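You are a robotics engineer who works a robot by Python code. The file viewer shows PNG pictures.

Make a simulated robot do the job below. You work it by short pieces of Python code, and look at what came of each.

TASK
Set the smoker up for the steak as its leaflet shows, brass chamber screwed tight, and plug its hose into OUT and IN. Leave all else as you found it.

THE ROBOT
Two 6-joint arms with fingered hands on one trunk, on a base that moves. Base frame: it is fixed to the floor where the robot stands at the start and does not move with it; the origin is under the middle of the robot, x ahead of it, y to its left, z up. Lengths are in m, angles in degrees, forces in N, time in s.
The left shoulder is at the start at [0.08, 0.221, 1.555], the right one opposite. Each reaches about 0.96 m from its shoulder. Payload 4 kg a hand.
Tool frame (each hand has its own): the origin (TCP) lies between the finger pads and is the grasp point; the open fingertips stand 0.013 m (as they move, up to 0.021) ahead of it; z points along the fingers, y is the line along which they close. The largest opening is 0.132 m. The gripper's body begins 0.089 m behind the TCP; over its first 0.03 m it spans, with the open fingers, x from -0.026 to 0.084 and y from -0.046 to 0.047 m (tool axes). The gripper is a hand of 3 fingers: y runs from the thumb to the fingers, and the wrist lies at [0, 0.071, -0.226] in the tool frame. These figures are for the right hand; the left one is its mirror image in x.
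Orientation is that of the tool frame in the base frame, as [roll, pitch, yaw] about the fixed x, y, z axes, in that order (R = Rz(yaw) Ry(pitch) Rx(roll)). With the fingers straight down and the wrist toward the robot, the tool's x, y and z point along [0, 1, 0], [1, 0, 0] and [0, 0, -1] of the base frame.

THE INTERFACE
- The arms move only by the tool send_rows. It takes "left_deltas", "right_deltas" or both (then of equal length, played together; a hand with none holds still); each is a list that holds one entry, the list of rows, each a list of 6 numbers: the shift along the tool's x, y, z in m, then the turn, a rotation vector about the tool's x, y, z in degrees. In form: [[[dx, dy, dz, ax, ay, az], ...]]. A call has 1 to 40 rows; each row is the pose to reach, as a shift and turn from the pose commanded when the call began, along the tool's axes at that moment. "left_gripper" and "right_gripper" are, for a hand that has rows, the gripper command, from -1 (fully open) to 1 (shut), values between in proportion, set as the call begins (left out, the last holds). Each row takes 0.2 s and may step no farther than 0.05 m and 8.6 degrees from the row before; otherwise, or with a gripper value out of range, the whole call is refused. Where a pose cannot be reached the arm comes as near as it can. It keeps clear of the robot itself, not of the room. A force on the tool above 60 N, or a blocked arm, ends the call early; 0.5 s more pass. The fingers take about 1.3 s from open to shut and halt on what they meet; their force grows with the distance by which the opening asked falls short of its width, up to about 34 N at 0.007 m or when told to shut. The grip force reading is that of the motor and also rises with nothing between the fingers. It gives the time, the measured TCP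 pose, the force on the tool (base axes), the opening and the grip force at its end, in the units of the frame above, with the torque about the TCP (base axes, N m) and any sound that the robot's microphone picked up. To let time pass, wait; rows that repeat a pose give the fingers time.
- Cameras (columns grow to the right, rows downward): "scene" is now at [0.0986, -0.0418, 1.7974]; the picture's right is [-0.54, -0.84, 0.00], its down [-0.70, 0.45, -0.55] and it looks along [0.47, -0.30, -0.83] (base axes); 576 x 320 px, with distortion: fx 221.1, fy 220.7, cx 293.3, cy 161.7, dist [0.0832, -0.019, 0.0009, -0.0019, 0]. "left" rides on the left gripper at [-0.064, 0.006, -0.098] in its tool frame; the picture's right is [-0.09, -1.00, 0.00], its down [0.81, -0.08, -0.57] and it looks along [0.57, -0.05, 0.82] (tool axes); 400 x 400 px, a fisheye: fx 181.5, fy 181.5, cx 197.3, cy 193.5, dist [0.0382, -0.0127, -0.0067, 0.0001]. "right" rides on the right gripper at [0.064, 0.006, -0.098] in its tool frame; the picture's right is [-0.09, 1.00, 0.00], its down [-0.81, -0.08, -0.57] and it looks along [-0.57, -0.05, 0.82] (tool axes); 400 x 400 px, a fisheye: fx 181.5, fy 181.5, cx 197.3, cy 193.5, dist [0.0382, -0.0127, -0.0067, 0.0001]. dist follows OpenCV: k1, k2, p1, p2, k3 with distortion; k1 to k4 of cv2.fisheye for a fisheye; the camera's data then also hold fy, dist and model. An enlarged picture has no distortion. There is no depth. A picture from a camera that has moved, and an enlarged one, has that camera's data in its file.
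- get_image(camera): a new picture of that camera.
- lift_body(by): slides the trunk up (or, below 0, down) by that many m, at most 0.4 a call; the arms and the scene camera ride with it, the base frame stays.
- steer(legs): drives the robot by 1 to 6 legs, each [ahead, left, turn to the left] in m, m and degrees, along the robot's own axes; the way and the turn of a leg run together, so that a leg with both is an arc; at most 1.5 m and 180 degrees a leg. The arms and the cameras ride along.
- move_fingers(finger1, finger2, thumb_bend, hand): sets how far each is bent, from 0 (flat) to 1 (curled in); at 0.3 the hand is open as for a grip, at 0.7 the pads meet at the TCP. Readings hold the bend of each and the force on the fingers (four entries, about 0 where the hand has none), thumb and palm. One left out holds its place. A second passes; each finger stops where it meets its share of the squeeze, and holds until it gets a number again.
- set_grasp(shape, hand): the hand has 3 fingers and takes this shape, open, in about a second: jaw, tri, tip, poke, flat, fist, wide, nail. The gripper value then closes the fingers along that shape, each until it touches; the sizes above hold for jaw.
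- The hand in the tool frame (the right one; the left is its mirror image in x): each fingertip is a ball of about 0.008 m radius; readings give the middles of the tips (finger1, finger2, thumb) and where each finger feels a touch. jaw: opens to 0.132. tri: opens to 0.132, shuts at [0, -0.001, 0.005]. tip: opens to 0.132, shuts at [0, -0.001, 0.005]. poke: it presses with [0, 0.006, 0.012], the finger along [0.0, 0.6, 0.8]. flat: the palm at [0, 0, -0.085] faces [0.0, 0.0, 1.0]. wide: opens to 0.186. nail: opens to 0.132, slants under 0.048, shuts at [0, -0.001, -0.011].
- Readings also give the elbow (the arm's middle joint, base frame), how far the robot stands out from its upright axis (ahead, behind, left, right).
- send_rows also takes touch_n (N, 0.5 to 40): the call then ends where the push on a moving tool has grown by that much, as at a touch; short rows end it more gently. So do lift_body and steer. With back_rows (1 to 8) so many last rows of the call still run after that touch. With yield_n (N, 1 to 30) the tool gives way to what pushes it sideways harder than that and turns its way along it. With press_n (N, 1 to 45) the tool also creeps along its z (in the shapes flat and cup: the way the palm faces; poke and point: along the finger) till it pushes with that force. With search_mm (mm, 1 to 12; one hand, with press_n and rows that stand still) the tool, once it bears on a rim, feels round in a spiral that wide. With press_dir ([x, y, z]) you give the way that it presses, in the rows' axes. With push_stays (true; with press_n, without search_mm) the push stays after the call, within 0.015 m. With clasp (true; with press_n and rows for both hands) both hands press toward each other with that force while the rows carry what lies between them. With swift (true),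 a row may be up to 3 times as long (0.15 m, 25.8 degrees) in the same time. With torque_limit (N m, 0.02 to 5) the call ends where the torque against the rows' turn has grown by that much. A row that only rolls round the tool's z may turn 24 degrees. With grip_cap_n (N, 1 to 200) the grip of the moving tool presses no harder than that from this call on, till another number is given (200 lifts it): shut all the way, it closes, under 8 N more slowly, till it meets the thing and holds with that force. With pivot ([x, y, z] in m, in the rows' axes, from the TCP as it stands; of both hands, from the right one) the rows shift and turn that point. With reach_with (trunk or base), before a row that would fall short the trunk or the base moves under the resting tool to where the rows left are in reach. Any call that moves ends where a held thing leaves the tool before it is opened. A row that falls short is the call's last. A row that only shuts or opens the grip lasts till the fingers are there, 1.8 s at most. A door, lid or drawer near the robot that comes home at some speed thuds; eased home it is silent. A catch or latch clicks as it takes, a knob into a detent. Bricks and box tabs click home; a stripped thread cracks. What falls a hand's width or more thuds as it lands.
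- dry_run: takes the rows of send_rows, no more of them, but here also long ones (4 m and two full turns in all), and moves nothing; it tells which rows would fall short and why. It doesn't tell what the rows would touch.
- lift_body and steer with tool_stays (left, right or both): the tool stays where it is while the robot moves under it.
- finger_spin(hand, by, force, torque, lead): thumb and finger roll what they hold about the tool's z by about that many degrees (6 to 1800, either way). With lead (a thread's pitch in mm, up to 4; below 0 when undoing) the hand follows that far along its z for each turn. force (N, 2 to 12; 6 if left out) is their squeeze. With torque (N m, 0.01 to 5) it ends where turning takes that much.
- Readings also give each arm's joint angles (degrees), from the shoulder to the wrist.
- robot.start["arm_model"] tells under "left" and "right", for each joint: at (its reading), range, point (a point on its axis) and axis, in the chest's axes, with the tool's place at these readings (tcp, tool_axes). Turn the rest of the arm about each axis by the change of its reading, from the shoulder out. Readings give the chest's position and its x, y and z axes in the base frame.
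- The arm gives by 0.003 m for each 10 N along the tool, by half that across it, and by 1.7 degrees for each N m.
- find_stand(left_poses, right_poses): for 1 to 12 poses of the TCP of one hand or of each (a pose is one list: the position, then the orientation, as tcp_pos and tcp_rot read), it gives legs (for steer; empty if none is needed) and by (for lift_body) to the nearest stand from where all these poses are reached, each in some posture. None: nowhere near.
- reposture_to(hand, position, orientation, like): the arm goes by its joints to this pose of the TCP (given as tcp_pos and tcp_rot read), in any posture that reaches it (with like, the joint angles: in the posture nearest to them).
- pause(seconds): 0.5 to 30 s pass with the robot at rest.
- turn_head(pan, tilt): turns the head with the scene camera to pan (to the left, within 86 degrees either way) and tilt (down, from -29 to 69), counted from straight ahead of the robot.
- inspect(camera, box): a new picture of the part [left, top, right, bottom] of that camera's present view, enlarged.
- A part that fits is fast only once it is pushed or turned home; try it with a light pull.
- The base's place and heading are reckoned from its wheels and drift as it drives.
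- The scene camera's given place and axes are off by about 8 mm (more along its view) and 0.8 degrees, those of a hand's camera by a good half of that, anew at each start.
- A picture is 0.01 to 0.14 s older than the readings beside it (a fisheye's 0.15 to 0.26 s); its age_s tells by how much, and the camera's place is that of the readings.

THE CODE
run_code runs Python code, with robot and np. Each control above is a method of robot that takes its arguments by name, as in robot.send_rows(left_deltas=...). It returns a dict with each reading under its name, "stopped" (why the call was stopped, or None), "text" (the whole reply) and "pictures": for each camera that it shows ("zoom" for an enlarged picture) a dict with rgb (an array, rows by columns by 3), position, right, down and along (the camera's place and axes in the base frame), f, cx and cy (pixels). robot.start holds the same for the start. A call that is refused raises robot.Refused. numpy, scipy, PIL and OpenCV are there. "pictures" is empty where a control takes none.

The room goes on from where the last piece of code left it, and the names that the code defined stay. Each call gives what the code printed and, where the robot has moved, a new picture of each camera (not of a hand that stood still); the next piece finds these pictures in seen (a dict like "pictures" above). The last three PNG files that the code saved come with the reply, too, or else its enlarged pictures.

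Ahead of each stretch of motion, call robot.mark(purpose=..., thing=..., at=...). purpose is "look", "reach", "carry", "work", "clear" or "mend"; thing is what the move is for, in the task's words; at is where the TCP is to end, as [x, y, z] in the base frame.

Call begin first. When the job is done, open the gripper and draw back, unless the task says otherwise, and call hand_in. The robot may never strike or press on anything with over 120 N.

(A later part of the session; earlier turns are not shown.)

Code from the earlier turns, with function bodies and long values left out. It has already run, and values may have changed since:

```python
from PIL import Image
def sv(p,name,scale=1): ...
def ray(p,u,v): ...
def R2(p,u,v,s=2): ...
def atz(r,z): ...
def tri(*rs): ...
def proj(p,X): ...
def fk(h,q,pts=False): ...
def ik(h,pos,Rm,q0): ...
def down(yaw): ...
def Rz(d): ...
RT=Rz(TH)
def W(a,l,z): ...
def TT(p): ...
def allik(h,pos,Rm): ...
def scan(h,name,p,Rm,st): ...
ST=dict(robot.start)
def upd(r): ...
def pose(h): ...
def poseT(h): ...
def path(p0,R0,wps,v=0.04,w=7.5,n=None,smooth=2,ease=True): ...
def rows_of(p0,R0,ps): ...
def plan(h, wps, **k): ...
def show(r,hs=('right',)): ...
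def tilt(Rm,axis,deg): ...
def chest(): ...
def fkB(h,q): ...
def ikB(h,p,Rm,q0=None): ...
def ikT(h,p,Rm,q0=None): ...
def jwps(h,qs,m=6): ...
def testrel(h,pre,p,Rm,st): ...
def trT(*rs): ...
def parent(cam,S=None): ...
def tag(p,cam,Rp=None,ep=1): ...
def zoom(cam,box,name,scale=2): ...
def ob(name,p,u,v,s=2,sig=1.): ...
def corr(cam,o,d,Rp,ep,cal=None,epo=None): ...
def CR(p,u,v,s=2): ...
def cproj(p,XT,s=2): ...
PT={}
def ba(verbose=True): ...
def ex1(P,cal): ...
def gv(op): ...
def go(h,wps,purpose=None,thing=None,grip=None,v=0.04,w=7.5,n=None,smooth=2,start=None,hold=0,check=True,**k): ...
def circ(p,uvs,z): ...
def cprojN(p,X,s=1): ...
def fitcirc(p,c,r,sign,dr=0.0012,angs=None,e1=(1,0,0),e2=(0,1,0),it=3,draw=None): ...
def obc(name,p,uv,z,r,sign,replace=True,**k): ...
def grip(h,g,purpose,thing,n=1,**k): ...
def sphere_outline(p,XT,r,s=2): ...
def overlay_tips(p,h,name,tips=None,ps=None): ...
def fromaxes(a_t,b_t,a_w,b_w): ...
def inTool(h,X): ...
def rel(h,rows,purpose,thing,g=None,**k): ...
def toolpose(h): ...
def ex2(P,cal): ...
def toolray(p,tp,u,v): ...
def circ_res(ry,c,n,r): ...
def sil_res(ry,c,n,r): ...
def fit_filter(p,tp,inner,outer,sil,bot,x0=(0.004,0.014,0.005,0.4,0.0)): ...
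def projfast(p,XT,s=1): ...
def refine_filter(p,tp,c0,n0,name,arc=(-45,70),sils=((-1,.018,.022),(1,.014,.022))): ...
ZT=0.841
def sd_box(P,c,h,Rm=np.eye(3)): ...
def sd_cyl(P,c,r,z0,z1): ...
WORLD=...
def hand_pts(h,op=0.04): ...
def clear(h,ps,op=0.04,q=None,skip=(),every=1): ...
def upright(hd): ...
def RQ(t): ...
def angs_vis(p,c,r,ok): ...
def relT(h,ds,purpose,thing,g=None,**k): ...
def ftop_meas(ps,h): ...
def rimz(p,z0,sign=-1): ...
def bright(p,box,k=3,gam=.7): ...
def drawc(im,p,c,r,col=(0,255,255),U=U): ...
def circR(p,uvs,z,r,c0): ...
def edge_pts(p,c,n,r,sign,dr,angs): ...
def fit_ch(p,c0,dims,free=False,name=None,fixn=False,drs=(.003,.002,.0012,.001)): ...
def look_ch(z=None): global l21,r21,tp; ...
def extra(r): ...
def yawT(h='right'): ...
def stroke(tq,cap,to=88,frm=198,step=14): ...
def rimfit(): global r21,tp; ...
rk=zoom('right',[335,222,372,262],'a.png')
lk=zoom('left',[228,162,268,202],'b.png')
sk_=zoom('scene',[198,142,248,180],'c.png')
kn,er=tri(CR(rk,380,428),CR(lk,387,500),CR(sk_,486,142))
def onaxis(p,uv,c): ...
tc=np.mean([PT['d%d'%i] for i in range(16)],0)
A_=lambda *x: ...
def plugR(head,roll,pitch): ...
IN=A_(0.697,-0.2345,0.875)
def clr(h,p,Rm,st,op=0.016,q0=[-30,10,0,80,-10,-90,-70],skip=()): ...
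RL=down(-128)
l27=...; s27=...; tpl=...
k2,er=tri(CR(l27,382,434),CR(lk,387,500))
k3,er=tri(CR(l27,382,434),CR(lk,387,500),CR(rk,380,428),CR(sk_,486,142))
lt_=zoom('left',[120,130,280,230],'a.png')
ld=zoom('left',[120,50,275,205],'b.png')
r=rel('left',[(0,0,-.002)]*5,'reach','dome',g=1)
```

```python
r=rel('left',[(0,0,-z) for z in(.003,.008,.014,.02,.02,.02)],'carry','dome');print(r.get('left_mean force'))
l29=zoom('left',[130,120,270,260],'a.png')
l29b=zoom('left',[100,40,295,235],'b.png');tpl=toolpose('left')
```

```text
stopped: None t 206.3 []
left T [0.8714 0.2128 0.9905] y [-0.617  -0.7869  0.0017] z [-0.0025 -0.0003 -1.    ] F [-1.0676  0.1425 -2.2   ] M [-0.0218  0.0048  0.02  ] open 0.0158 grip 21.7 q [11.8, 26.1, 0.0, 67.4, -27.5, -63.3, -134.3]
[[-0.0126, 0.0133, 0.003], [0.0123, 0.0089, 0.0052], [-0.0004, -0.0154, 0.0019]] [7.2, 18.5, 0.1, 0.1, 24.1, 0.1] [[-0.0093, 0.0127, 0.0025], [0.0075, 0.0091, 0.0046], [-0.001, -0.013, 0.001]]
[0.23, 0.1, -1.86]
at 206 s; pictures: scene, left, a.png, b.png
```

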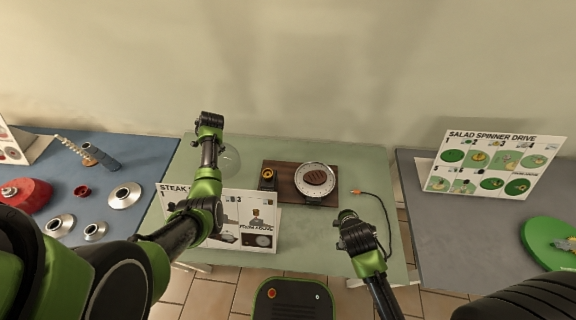

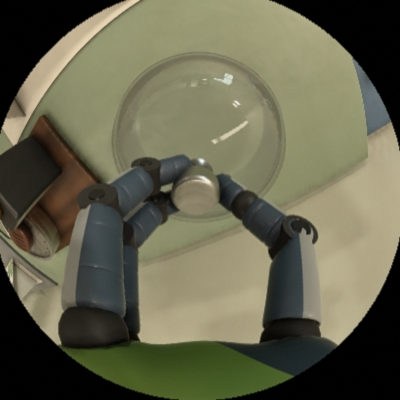

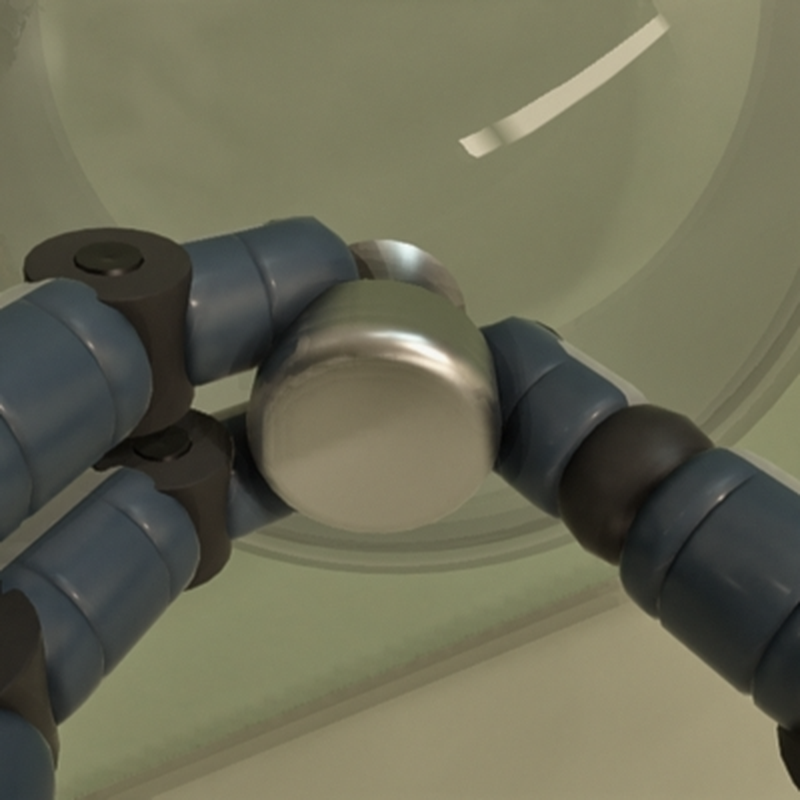

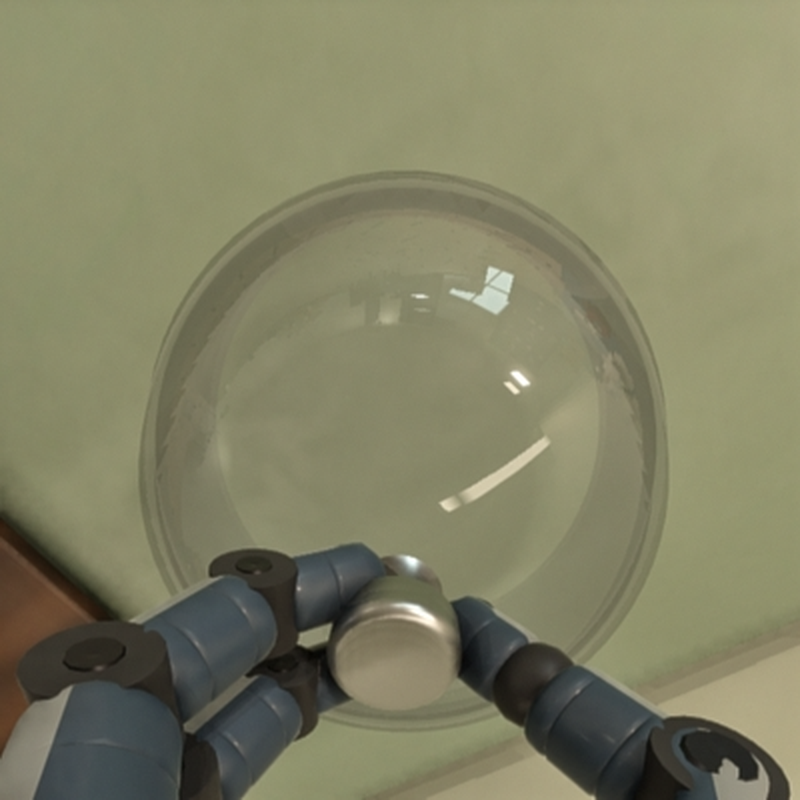

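```python
pl,Rl=poseT('left')
Lw=[((0.875,0.205,1.09),RL),((0.88,0.11,1.14),RL),((0.875,-0.11,1.14),RL),((0.82,-0.225,1.11),RL),((tc[0],tc[1],1.062),RL)]
psl=path(pl,Rl,Lw,v=.035);clear('left',psl,every=3,op=.016,skip=('dome',))
r=go('left',Lw,'carry','dome',v=.035,hold=2);print(ST['left_fingertips'],ST['left_finger forces'])
l30=zoom('left',[100,40,295,235],'a.png');tpl=toolpose('left')
r30=zoom('right',[5,140,125,270],'b.png')
s30=zoom('scene',[280,150,350,210],'c.png')
```

```text
0 [0.872 0.211 1.009] [  11   26   70  -27  -66 -135] 0.0 {}
3 [0.875 0.193 1.091] [   9   28   81  -26  -78 -140] 0.0 {}
6 [0.879 0.116 1.133] [   1   29   86  -30  -88 -136] 0.0 {}
9 [0.878 0.028 1.14 ] [  -8   30   86  -34  -93 -129] 0.0 {}
12 [ 0.876 -0.063  1.14 ] [ -17   33   82  -37  -96 -121] 0.0 {}
15 [ 0.857 -0.148  1.13 ] [ -26   34   77  -39  -99 -113] 0.0 {}
18 [ 0.821 -0.22   1.101] [ -34   34   73  -41 -100 -104] 0.0 {}
20 [ 0.808 -0.234  1.062] [-36  32  69 -40 -97 -99] 0.0 {}
stopped: None t 211.9 []
left T [ 0.8104 -0.2349  1.0636] y [-0.617  -0.7869 -0.0017] z [-0.0017  0.0035 -1.    ] F [ 0.3118  1.2136 -1.5   ] M [-0.0169 -0.0146  0.    ] open 0.0157 grip 21.8 q [-35.6, 32.0, 0.0, 69.5, -40.4, -97.1, -99.6]
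[[-0.0126, 0.0133, 0.003], [0.0123, 0.0089, 0.0052], [-0.0004, -0.0154, 0.0019]] [8.9, 18.4, 0.1, 0.1, 29.2, 0.0]
at 212 s; pictures: scene, left, a.png, b.png, c.png
```

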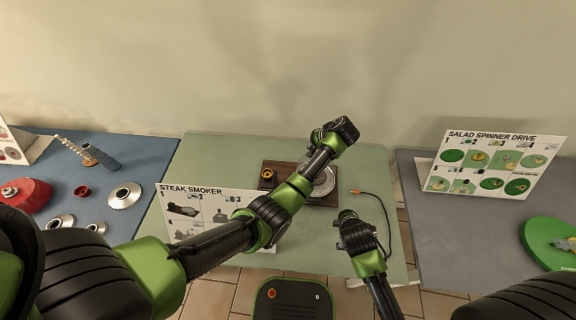

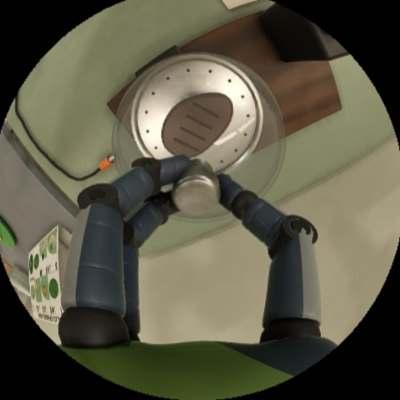

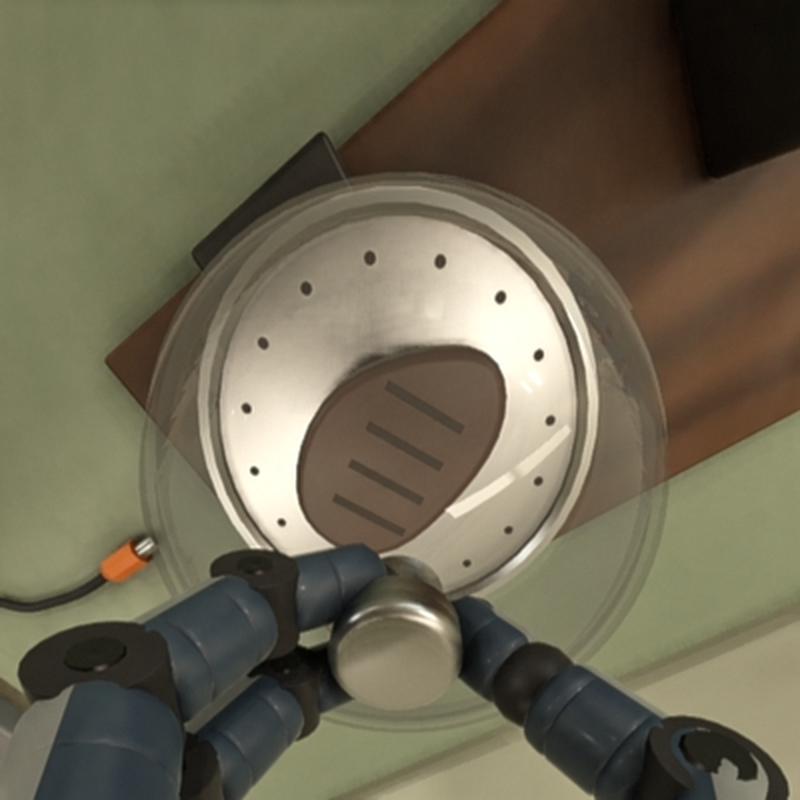

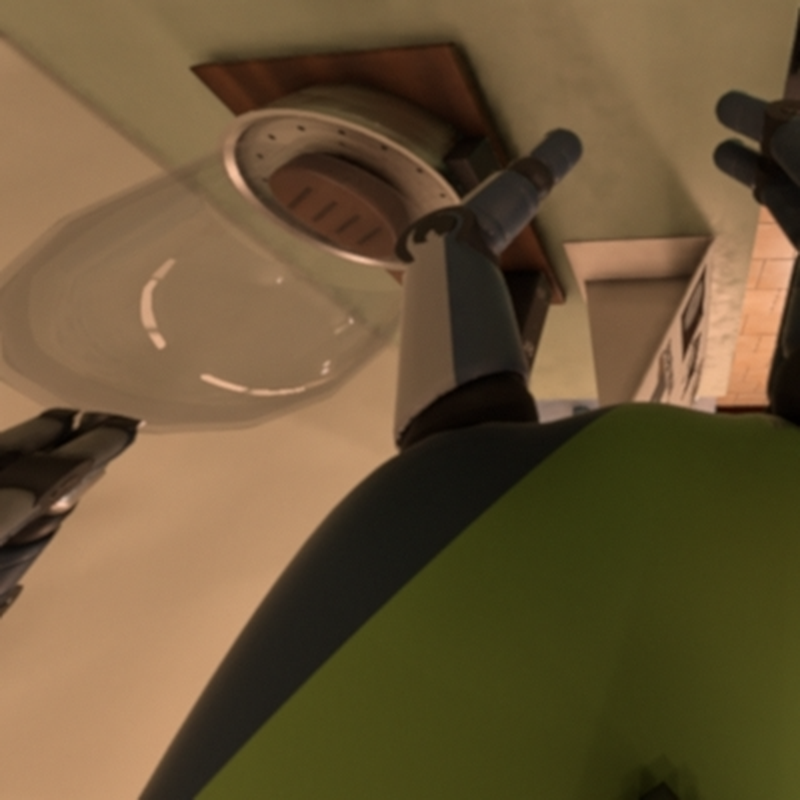

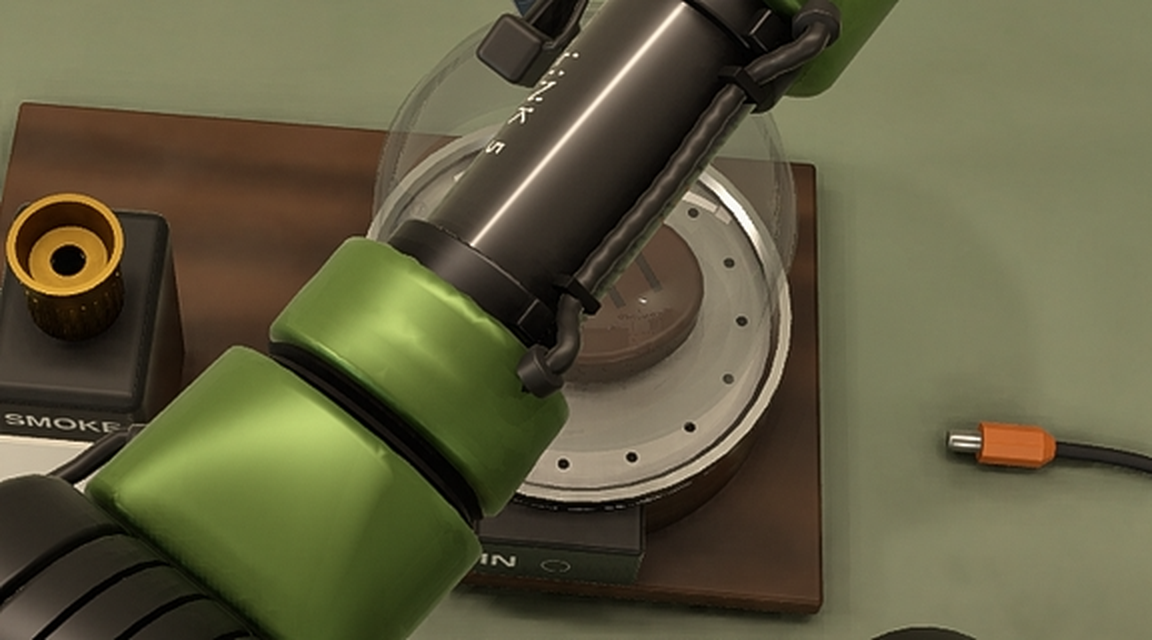

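```python
dots=[(306,288),(370,258),(440,261),(500,297),(538,355),(550,420),(538,481),(508,530),(466,563),(263,343),(247,408),(254,471),(282,522)]
for z in(.894,.8965,.899): print('tray',circ(l30,dots,z))
print('knob',atz(CR(l30,396,667),tpl[0][2]+.0135),tpl[0])
for dz in(-.06,-.07,-.08):
    c1,r1=circ(ld,[(395,131),(250,175),(160,268),(110,430),(150,590),(280,728),(400,756),(520,728),(660,570),(684,440),(640,280),(540,175)],0.9712+dz)
    c2,r2=circ(l30,[(405,172),(270,218),(185,305),(140,460),(160,560),(400,731),(625,620),(668,470),(630,310),(545,215)],tpl[0][2]+dz)
    print(dz,c1[:2]-k2[:2],r1,c2,r2)
```

```text
tray (array([ 0.8093, -0.2297,  0.894 ]), 0.07553967890634539)
tray (array([ 0.8088, -0.2294,  0.8965]), 0.07482783817660346)
tray (array([ 0.8083, -0.2291,  0.899 ]), 0.07411599744686258)
knob [ 0.8117 -0.2321  1.0757] [ 0.8101 -0.2334  1.0622]
-0.06 [ 0.0013 -0.0009] 0.08378263759911511 [ 0.8149 -0.23    1.0022] 0.0863105966147883
-0.07 [ 0.0039 -0.0025] 0.08786958461954456 [ 0.8184 -0.2321  0.9922] 0.0918064108215887
-0.08 [ 0.0064 -0.0041] 0.09195653163996928 [ 0.822  -0.2341  0.9822] 0.09730222502838579
at 212 s; pictures: none, as the robot has not moved
```

```python
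def contrast(p,lo,hi):
    a=np.clip((p['rgb'].astype(float)-lo)/(hi-lo),0,1)*255; return Image.fromarray(a.astype('uint8')).resize((a.shape[1]*2,a.shape[0]*2),Image.BICUBIC)
im=contrast(ld,80,160);drawc(im,ld,(*k2[:2],.841),.082);im.save('a.png')
im=contrast(l29b,80,160);im.save('b.png')
s31=zoom('scene',[305,170,345,200],'c.png');im=contrast(s31,60,200);drawc(im,s31,(.8117,-.2345,.932),.082);im.save('c.png')
```

```text
at 212 s; pictures: a.png, b.png, c.png
```

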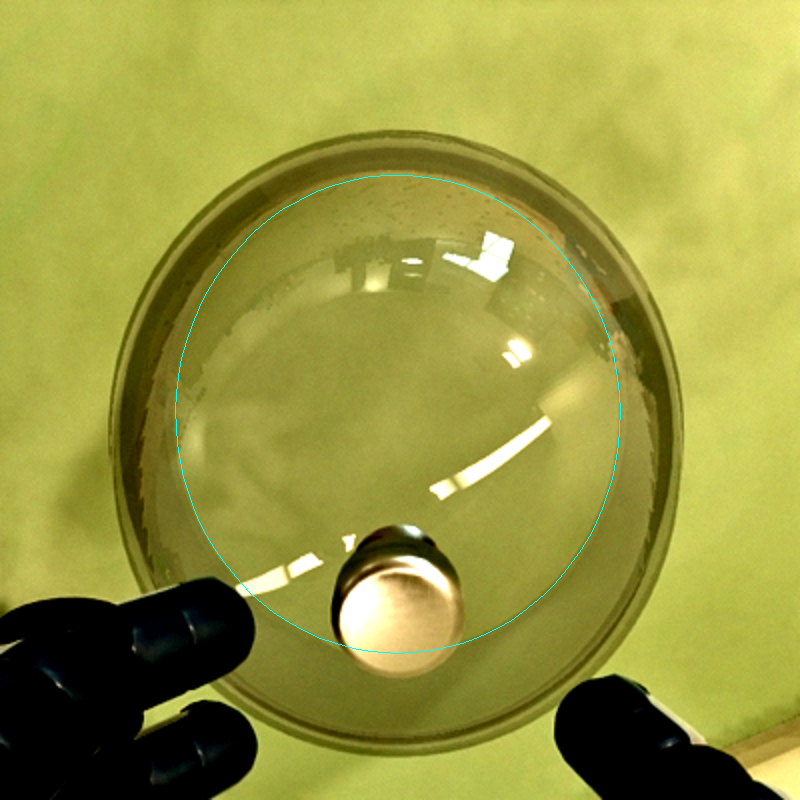

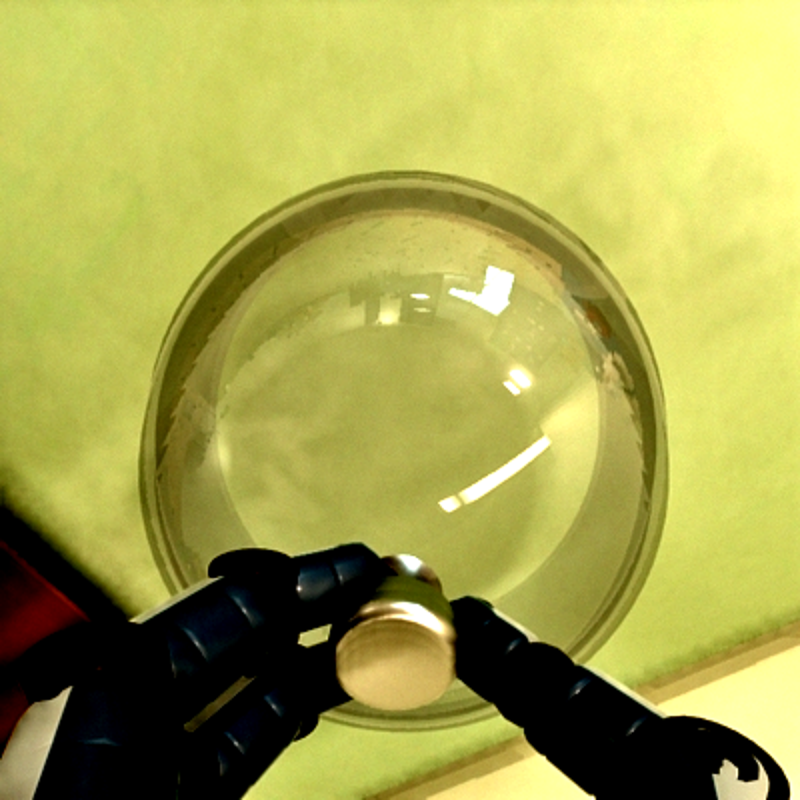

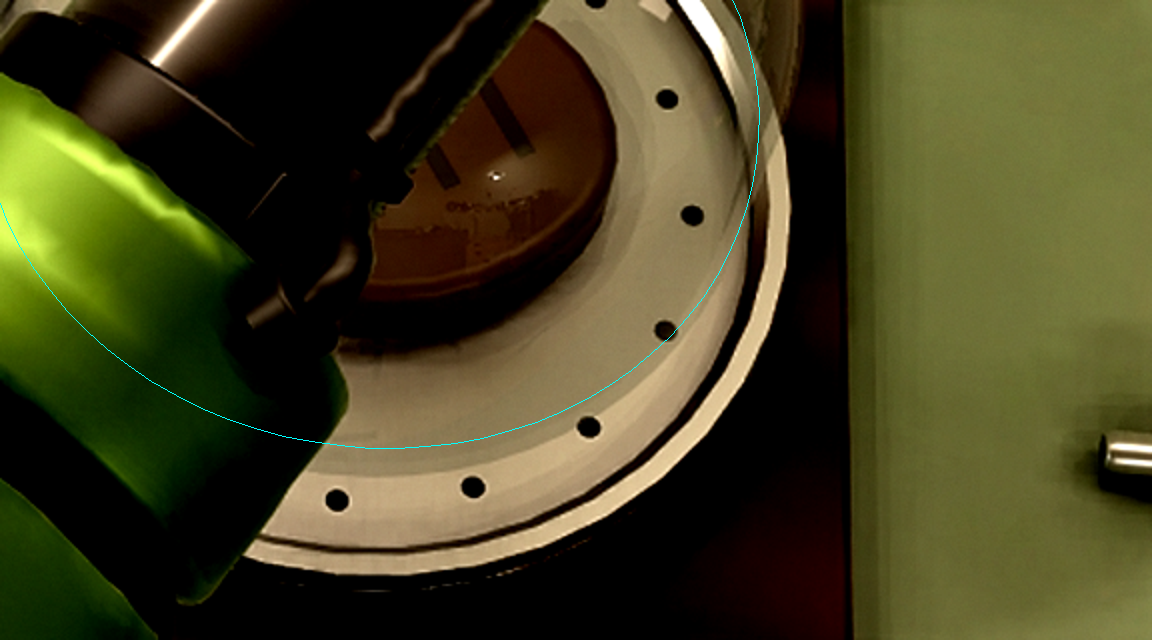

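```python
print('table',circ(ld,[(175,430),(400,171),(625,430),(215,555),(560,572),(500,625),(250,222),(545,222)],.841),k2)
for dz in(-.128,-.131,-.134):
    print('held',circ(l30,[(218,430),(602,415),(410,213),(250,530),(570,540),(500,595),(280,265),(545,272)],tpl[0][2]+dz))
    print('scene',circR(s31,[(380,476),(500,461),(588,423),(665,345),(718,265),(330,472)],tpl[0][2]+dz,.085,tc))
print('tray scene',circ(s31,[(337,500),(473,487),(588,427),(665,331),(692,215),(667,99)],.8965))
```

```text
table (array([0.8721, 0.2153, 0.841 ]), 0.08274334977526512) [0.8736 0.2147 0.9842]
held (array([ 0.8103, -0.2238,  0.9342]), 0.08210315395995132)
scene (array([ 0.8068, -0.2289]), np.float64(0.0014142947302481917))
held (array([ 0.8109, -0.2242,  0.9312]), 0.08319762977842292)
scene (array([ 0.8082, -0.2292]), np.float64(0.001393142863929775))
held (array([ 0.8116, -0.2245,  0.9282]), 0.08429210559688596)
scene (array([ 0.8096, -0.2296]), np.float64(0.0013718168444488976))
tray scene (array([ 0.8074, -0.234 ,  0.8965]), 0.07341894278736591)
at 212 s; pictures: none, as the robot has not moved
```

```python
ds=[(-.0007,.0012,-.005,-1.6,0,0),(-.0014,.0023,-.011,-3.2,0,0),(-.0014,.0023,-.016,-3.2,0,0),(-.0014,.0023,-.021,-3.2,0,0)]+[(-.0014,.0023,-z,-3.2,0,0) for z in np.arange(.024,.046,.0018)]
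r=relT('left',ds,'carry','dome',touch_n=3.5)
l32=zoom('left',[100,40,295,235],'a.png');tpl=toolpose('left');print(tpl[0])
r32=zoom('right',[5,150,105,260],'b.png')
s32=zoom('scene',[290,155,345,205],'c.png')
```

```text
stopped: stopped in row 12 (left hand): the force on the tool changed by as much as was asked; the commanded pose now lies on the row's line, as far along as the tool got t 214.9 []
left T [ 0.8081 -0.2322  1.0302] y [-0.6175 -0.7857  0.0366] z [ 0.0021 -0.0482 -0.9988] F [-0.0467 -0.6307 -1.7   ] M [0.0411 0.0413 0.04  ] open 0.0146 grip 21.9 q [-34.5, 30.0, 0.0, 68.0, -37.6, -92.5, -96.8]
[[-0.0126, 0.0133, 0.003], [0.0123, 0.0089, 0.0052], [0.0005, -0.0142, 0.0027]] [10.0, 17.8, 0.0, 0.0, 34.2, 0.0] [[-0.009, 0.0132, 0.0038], [0.0076, 0.0088, 0.0039], [-0.0027, -0.0124, 0.0035]]
[ 0.8088 -0.2321  1.0303]
at 215 s; pictures: scene, left, a.png, b.png, c.png
```

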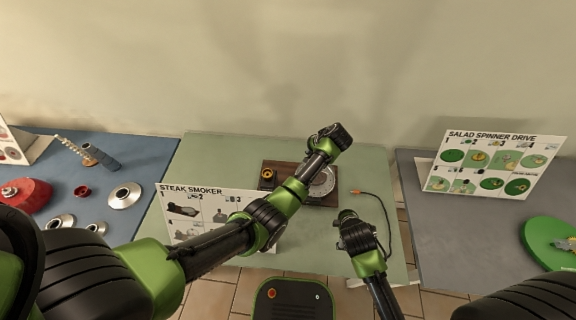

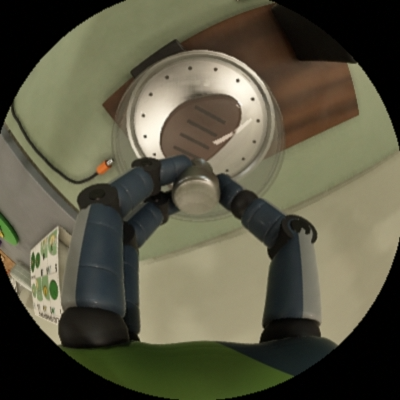

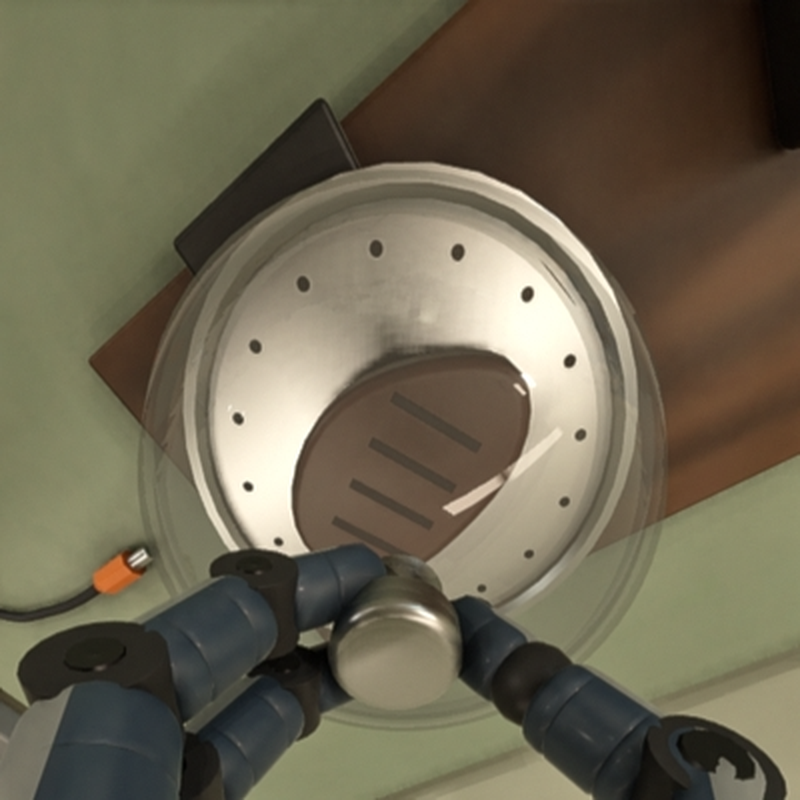

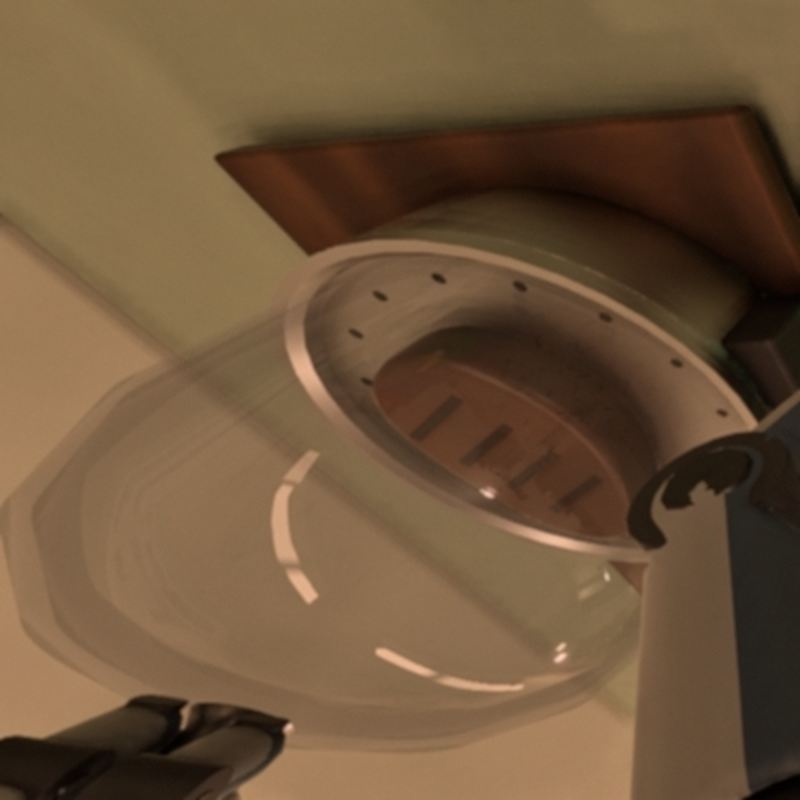

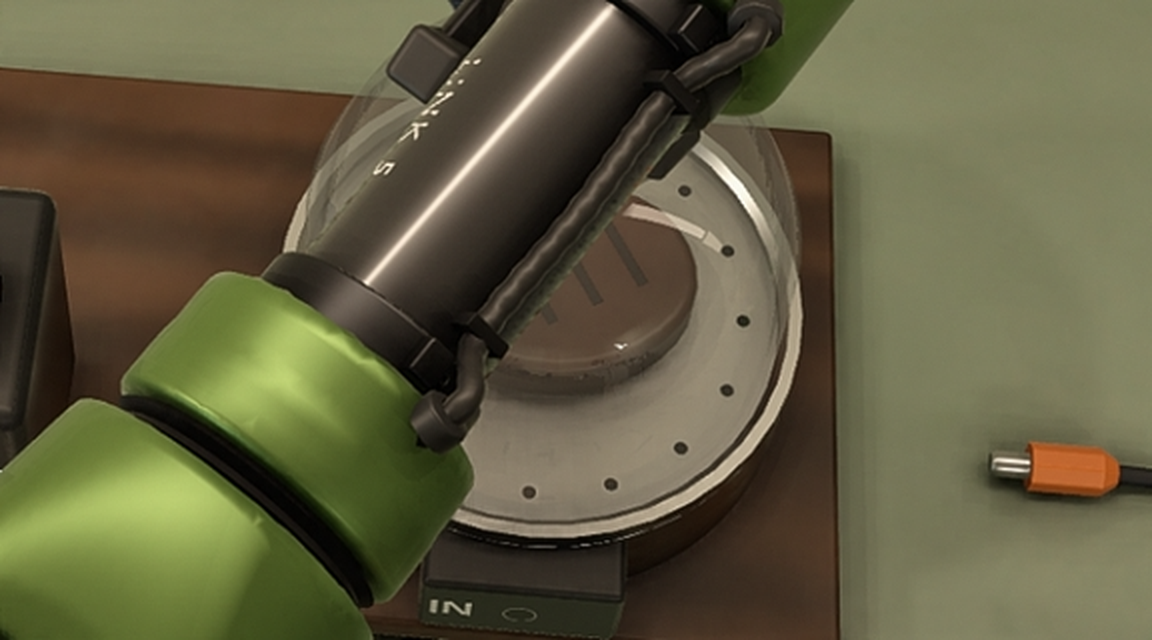

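```python
Rm=poseT('left')[1]
r=rel('left',[(0,0,0)]*6,'work','dome',press_n=7,press_dir=(Rm.T@A_(0,0,-1)).tolist());extra(r);print(r.get('left_mean force'))
l33=zoom('left',[100,40,295,235],'a.png');tpl=toolpose('left');print(tpl[0])
print('tray',circ(l32,[(303,283),(376,248),(458,252),(527,294),(569,360),(580,435),(564,501),(528,554),(481,588),(255,346),(238,418),(248,486),(278,541)],.8965))
print('dome',circ(l32,[(218,430),(602,415),(410,213),(250,530),(570,540),(500,595),(280,265),(545,272)],.899))
```

```text
stopped: None t 216.3 []
left T [ 0.8084 -0.2315  1.0287] y [-0.6175 -0.7859  0.0331] z [ 0.0029 -0.0444 -0.999 ] F [ 1.3865 -1.4027  4.5   ] M [ 0.3298  0.0009 -0.02  ] open 0.015 grip 22.7 q [-34.6, 30.2, 0.0, 67.3, -37.9, -92.2, -96.4]
[[-0.0126, 0.0133, 0.003], [0.0123, 0.0089, 0.0052], [0.0001, -0.014, 0.0026]] [11.7, 19.1, 0.1, 0.0, 41.5, 0.1] [[-0.0081, 0.0127, 0.0048], [0.0079, 0.0102, 0.0012], [-0.003, -0.0126, 0.0051]]
['t: 216.3']
[0.07, -1.07, 2.78]
[ 0.8101 -0.2324  1.0298]
tray (array([ 0.809 , -0.2315,  0.8965]), 0.07493219996520062)
dome (array([ 0.8095, -0.2311,  0.899 ]), 0.08336819987551644)
at 216 s; pictures: scene, a.png
```

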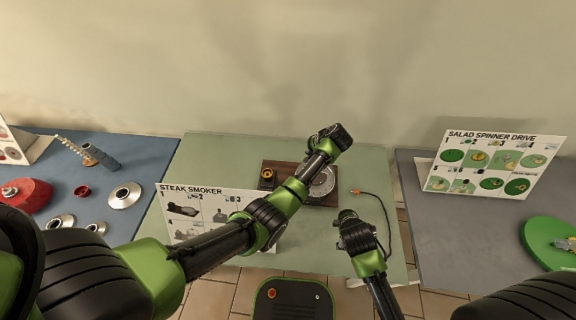

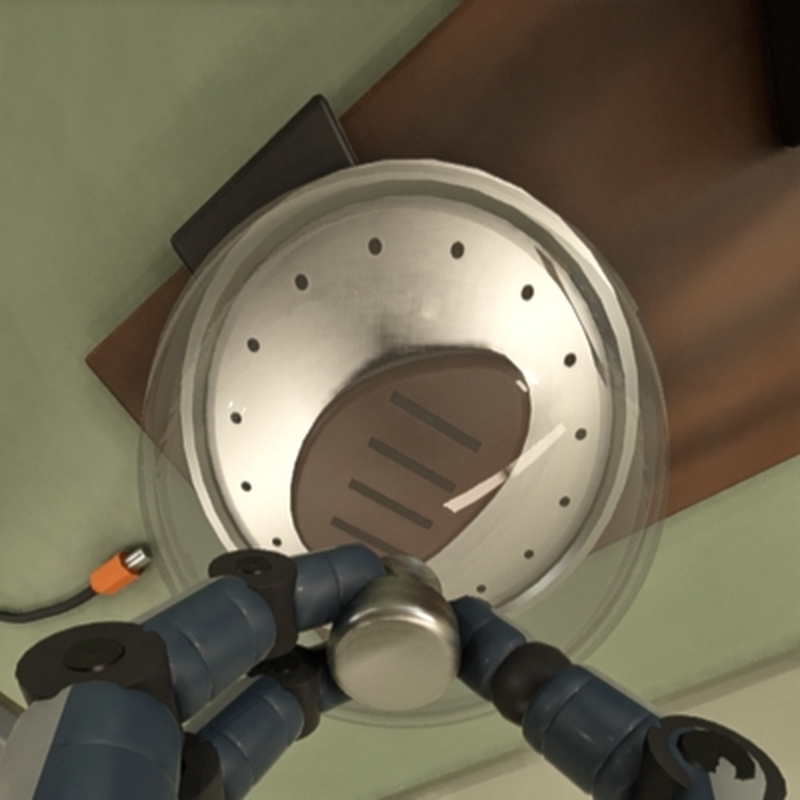

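```python
r=relT('left',[(0,0,.001),(0,0,.001),(0,0,.001),(0,0,.012),(0,0,.03),(0,0,.045)],'clear','dome',g=gv(0.06),grip_cap_n=200)
l34=zoom('left',[110,30,285,205],'a.png')
pl,Rl=poseT('left')
Lw=[((0.80,-0.15,1.14),RL),((0.77,0.28,1.225),RL)]
clear('left',path(pl,Rl,Lw),every=4,op=.06)
r=go('left',Lw,'clear','dome')
s34=zoom('scene',[280,145,350,208],'b.png')
r34=zoom('right',[5,150,105,260],'c.png')
```

```text
stopped: None t 218.1 []
left T [ 0.8092 -0.2312  1.0708] y [-0.619  -0.7844  0.0401] z [ 0.0026 -0.0531 -0.9986] F [-0.1448 -0.243  -0.1   ] M [0.0194 0.0049 0.02  ] open 0.06 grip 0.1 q [-34.5, 30.5, 0.0, 73.7, -37.8, -97.2, -100.5]
[[-0.012, 0.0368, 0.0047], [0.012, 0.0379, 0.0048], [0.0, -0.0402, 0.0037]] [0.1, 0.0, 0.1, 0.0, 0.0, 0.1] None
0 [ 0.807 -0.216  1.084] [ -33   30   77  -38  -99 -103] 0.0 {}
4 [ 0.797 -0.103  1.149] [ -24   24   97  -40 -105 -121] 0.0 {}
8 [0.787 0.03  1.176] [  -9   20  109  -35 -104 -136] 0.0 {}
12 [0.778 0.162 1.202] [   8   21  112  -27 -101 -149] 0.0 {}
16 [0.77  0.28  1.225] [  23   26  109  -18  -98 -160] 0.0 {}
stopped: None t 222.7 []
left T [0.766  0.281  1.2258] y [-0.6143 -0.7891  0.    ] z [ 0.0028 -0.0021 -1.    ] F [ 1.1867  0.6097 -1.    ] M [ 0.0169  0.0146 -0.03  ] open 0.06 grip 0.1 q [22.9, 25.5, 0.0, 110.3, -18.2, -99.0, -159.8]
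at 223 s; pictures: scene, left, a.png, b.png, c.png
```

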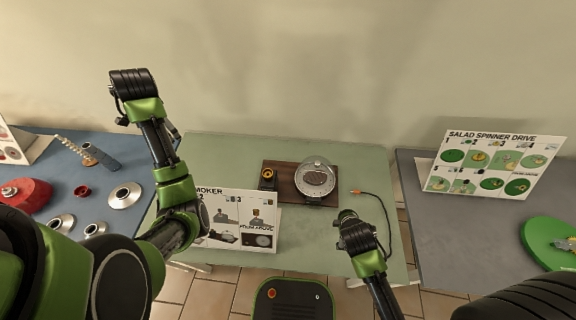

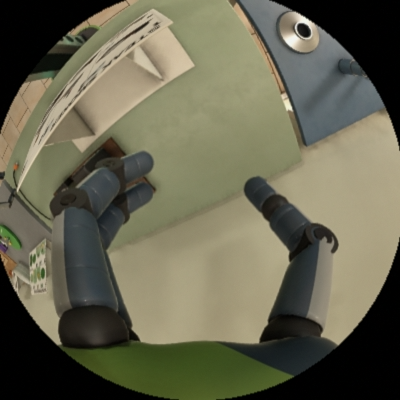

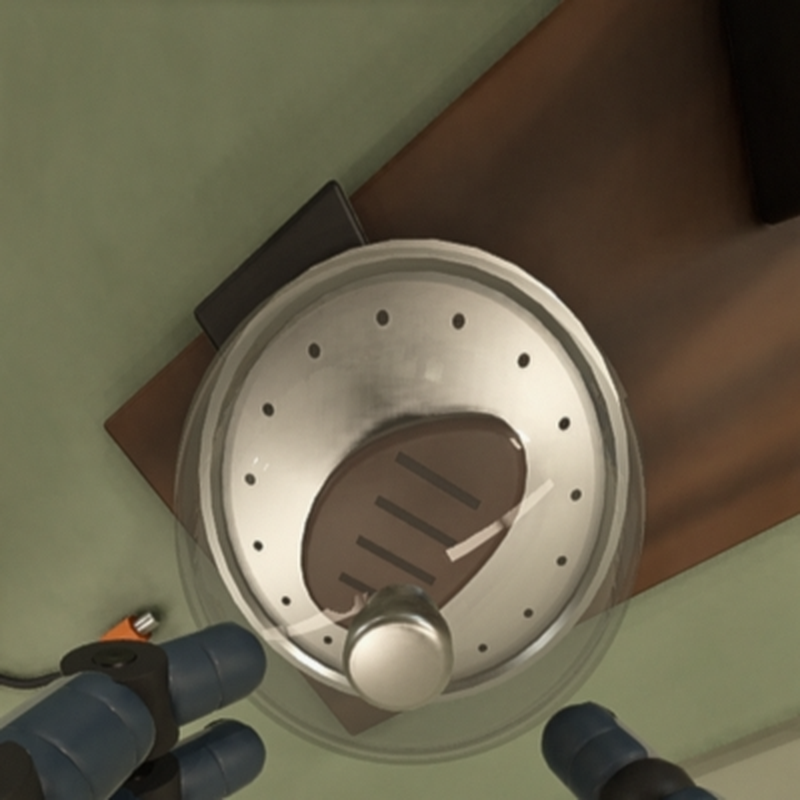

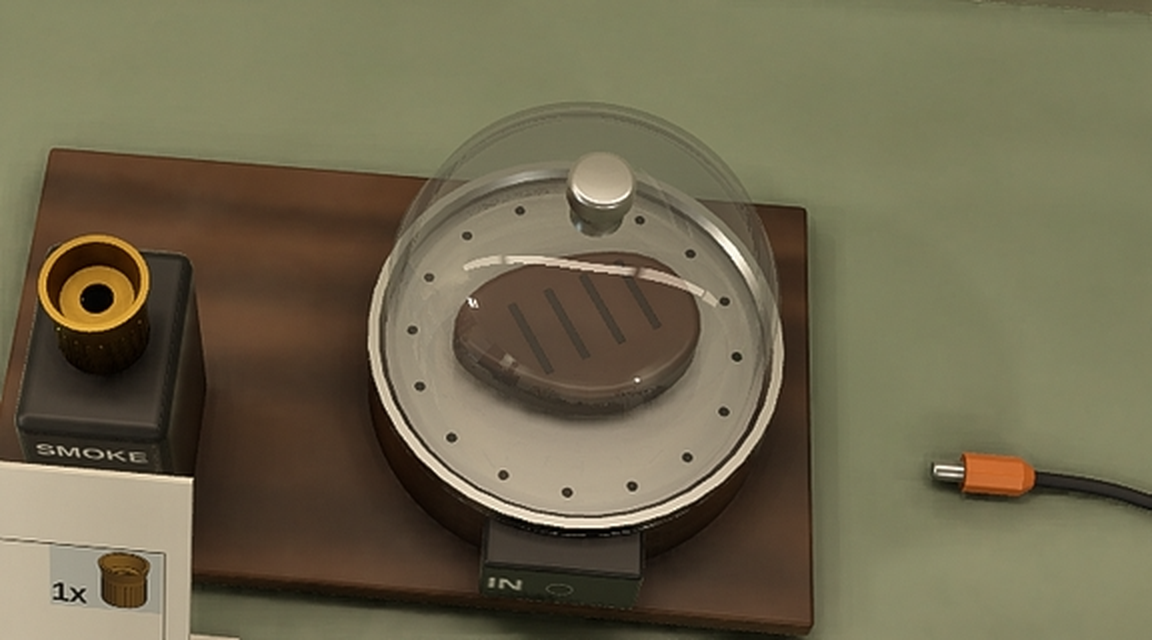

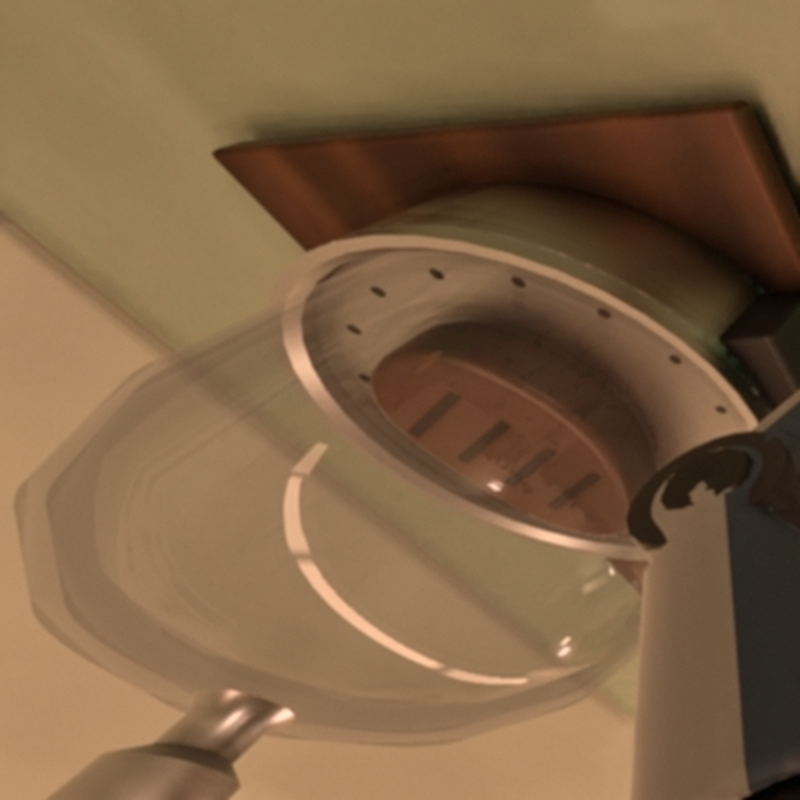

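```python
print('knob',tri(CR(s34,600,178),CR(l34,396,668)),'vs tray',tc, 'height on table',kn[2]-ZT)
robot.mark(purpose='reach',thing='hose plug for OUT',at=W(0.483,-0.436,0.935).tolist())
hd=np.radians(ST['robot x, y, heading'][2]); dB=RT@A_(-0.056,-0.11,0); leg=Rz(-np.degrees(hd))@dB
r=robot.steer(legs=[[float(leg[0]),float(leg[1]),0.0]]);show(r,('left','right'))
r=robot.lift_body(by=-0.055);show(r,('left','right'));print(ST['robot x, y, heading'],TT(ST['chest position']))
EP=2
r35=zoom('right',[140,90,260,210],'a.png');tp=toolpose('right')
s35=zoom('scene',[215,145,335,212],'b.png')
```

```text
knob (array([ 0.8121, -0.2338,  1.0313]), [0.0004, 0.0004]) vs tray [ 0.8079 -0.2337  0.8965] height on table 0.1402133863128523
stopped: None t 224.8 []
left T [0.7108 0.1698 1.2239] y [-0.6157 -0.788   0.    ] z [ 0.0028 -0.0021 -1.    ] F [-0.5116  0.7989  0.5   ] M [-0.0267  0.0242  0.02  ] open 0.06 grip 0.1 q [22.9, 25.6, 0.0, 110.2, -18.3, -98.9, -159.8]
right T [ 0.485  -0.4375  0.988 ] y [-1.      0.0017  0.    ] z [-0.     -0.0035 -1.    ] F [-0.681   0.6529  0.4   ] M [-0.0025  0.0097  0.    ] open 0.0561 grip 0.0 q [-22.3, -30.6, 0.0, 127.2, -16.7, -59.7, -153.8]
stopped: None t 226.2 []
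left T [0.7092 0.1686 1.1696] y [-0.6157 -0.788   0.    ] z [ 0.0028 -0.0021 -1.    ] F [ 0.0245 -0.0969  0.5   ] M [0.0266 0.0171 0.01  ] open 0.06 grip 0.2 q [22.9, 25.4, 0.0, 110.2, -18.2, -98.8, -159.7]
right T [ 0.4832 -0.4385  0.9346] y [-1.      0.0017 -0.0017] z [ 0.0017 -0.0017 -1.    ] F [-0.7767  0.2161 -0.3   ] M [ 0.0023  0.0315 -0.01  ] open 0.0561 grip 0.0 q [-22.3, -30.7, 0.0, 127.0, -16.7, -59.4, -153.9]
[0.0852, -0.321, -14.2] [ 0.1611 -0.2888  1.502 ]
at 226 s; pictures: scene, right, left, a.png, b.png
```

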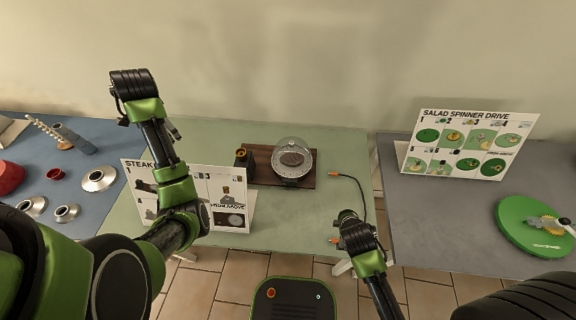

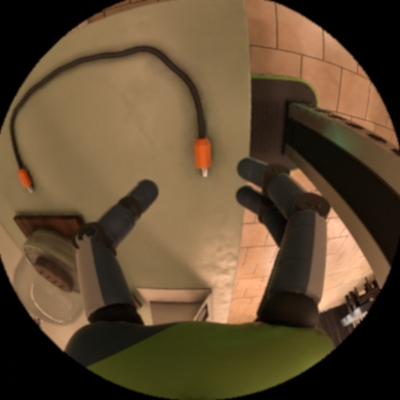

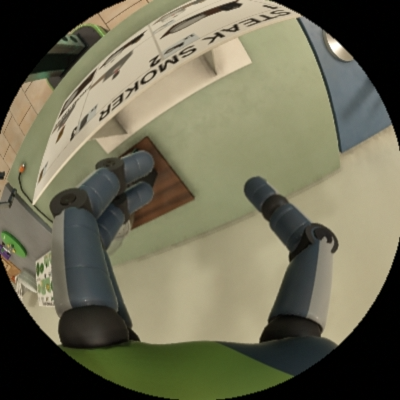

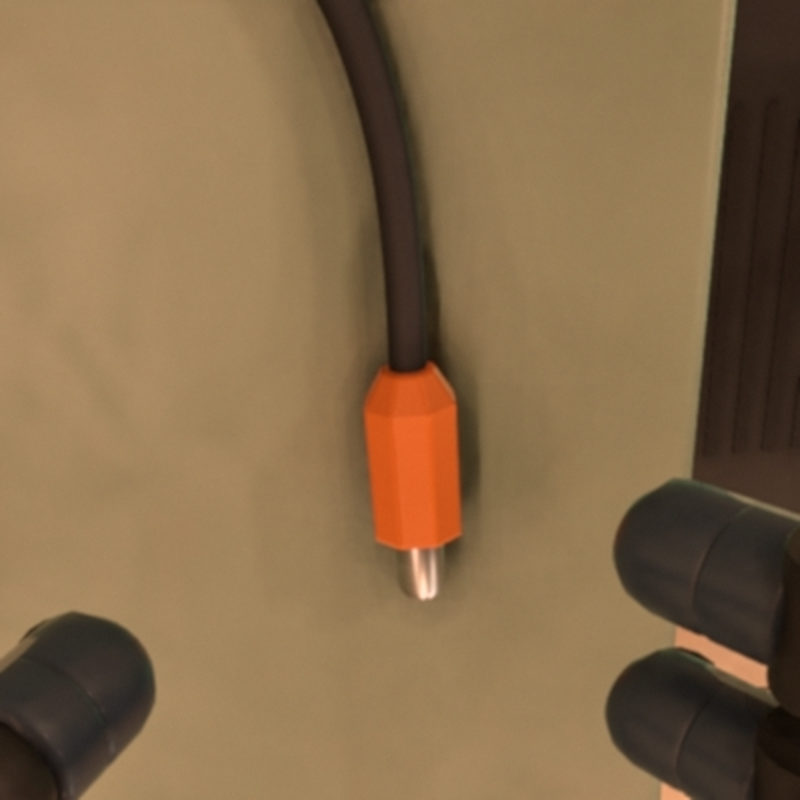

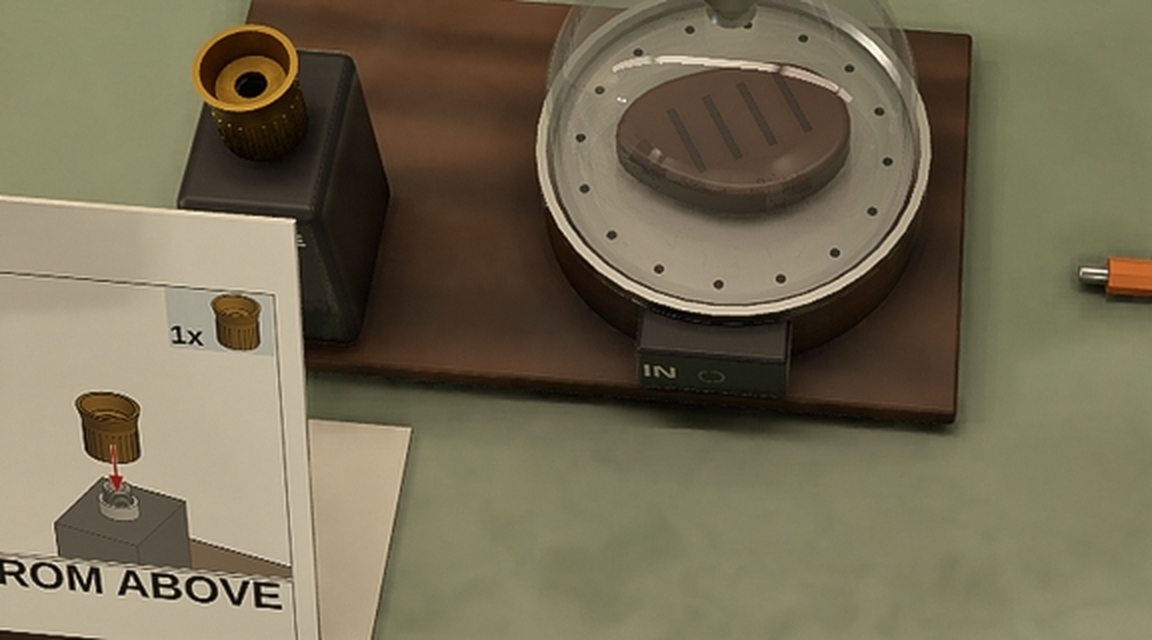

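```python
print('tray now',circ(s35,[(718,284),(780,278),(834,252),(872,211),(887,161),(879,111),(849,68),(658,268),(611,235),(584,188),(581,137),(599,90)],.8965),tc)
print('bFR',atz(CR(s35,954,412),.8515),PT['bFR'],'bBR',atz(CR(s35,970,36),.8515),PT['bBR'],'ch',atz(CR(s35,246,68),1.0237),'was',atz(CR(s27,211,179),1.0237))
print('IN',atz(CR(s35,711,376),.875),IN,'leaflet',atz(CR(s35,294,219),1.0965),atz(CR(s27,328,410),1.0965))
zp=0.849
Pp={k:atz(CR(r35,*uv),z) for k,(uv,z) in dict(fl=((375,538),zp+.003),fr=((462,533),zp+.003),rl=((364,406),zp+.003),rr=((457,402),zp+.003),ftl=((391,547),zp+.008),ftr=((438,546),zp+.008),rtl=((383,416),zp+.008),rtr=((434,415),zp+.008),tl=((383,367),zp+.002),tr=((433,364),zp+.002),tip=((424,601),zp+.003)).items()}
for k,v in Pp.items(): print(k,v,tp[1].T@(v-tp[0]))
```

```text
tray now (array([ 0.8068, -0.2361,  0.8965]), 0.07347220371317972) [ 0.8079 -0.2337  0.8965]
bFR [ 0.699  -0.348   0.8515] [ 0.6989 -0.3452  0.8516] bBR [ 0.9145 -0.3502  0.8515] [ 0.9162 -0.3483  0.8515] ch [ 0.75   -0.0385  1.0237] was [ 0.7511 -0.0354  1.0237]
IN [ 0.6969 -0.235   0.875 ] [ 0.697  -0.2345  0.875 ] leaflet [ 0.6381 -0.0941  1.0965] [ 0.6388 -0.093   1.0965]
fl [ 0.4896 -0.4177  0.852 ] [-0.0222 -0.0043  0.0818]
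fr [ 0.4729 -0.4173  0.852 ] [-0.0227  0.0125  0.0818]
rl [ 0.489  -0.4437  0.852 ] [ 0.0038 -0.0037  0.0818]
rr [ 0.4725 -0.4429  0.852 ] [0.003  0.0129 0.0818]
ftl [ 0.4865 -0.418   0.857 ] [-0.0219 -0.0011  0.0768]
ftr [ 0.4776 -0.4174  0.857 ] [-0.0225  0.0077  0.0768]
rtl [ 0.4856 -0.4434  0.857 ] [ 0.0035 -0.0003  0.0768]
rtr [ 0.4767 -0.4427  0.857 ] [0.0028 0.0086 0.0768]
tl [ 0.485 -0.45   0.851] [0.0101 0.0003 0.0828]
tr [ 0.4763 -0.4497  0.851 ] [0.0098 0.0091 0.0828]
tip [ 0.4812 -0.403   0.852 ] [-0.0369  0.0042  0.0817]
at 226 s; pictures: none, as the robot has not moved
```

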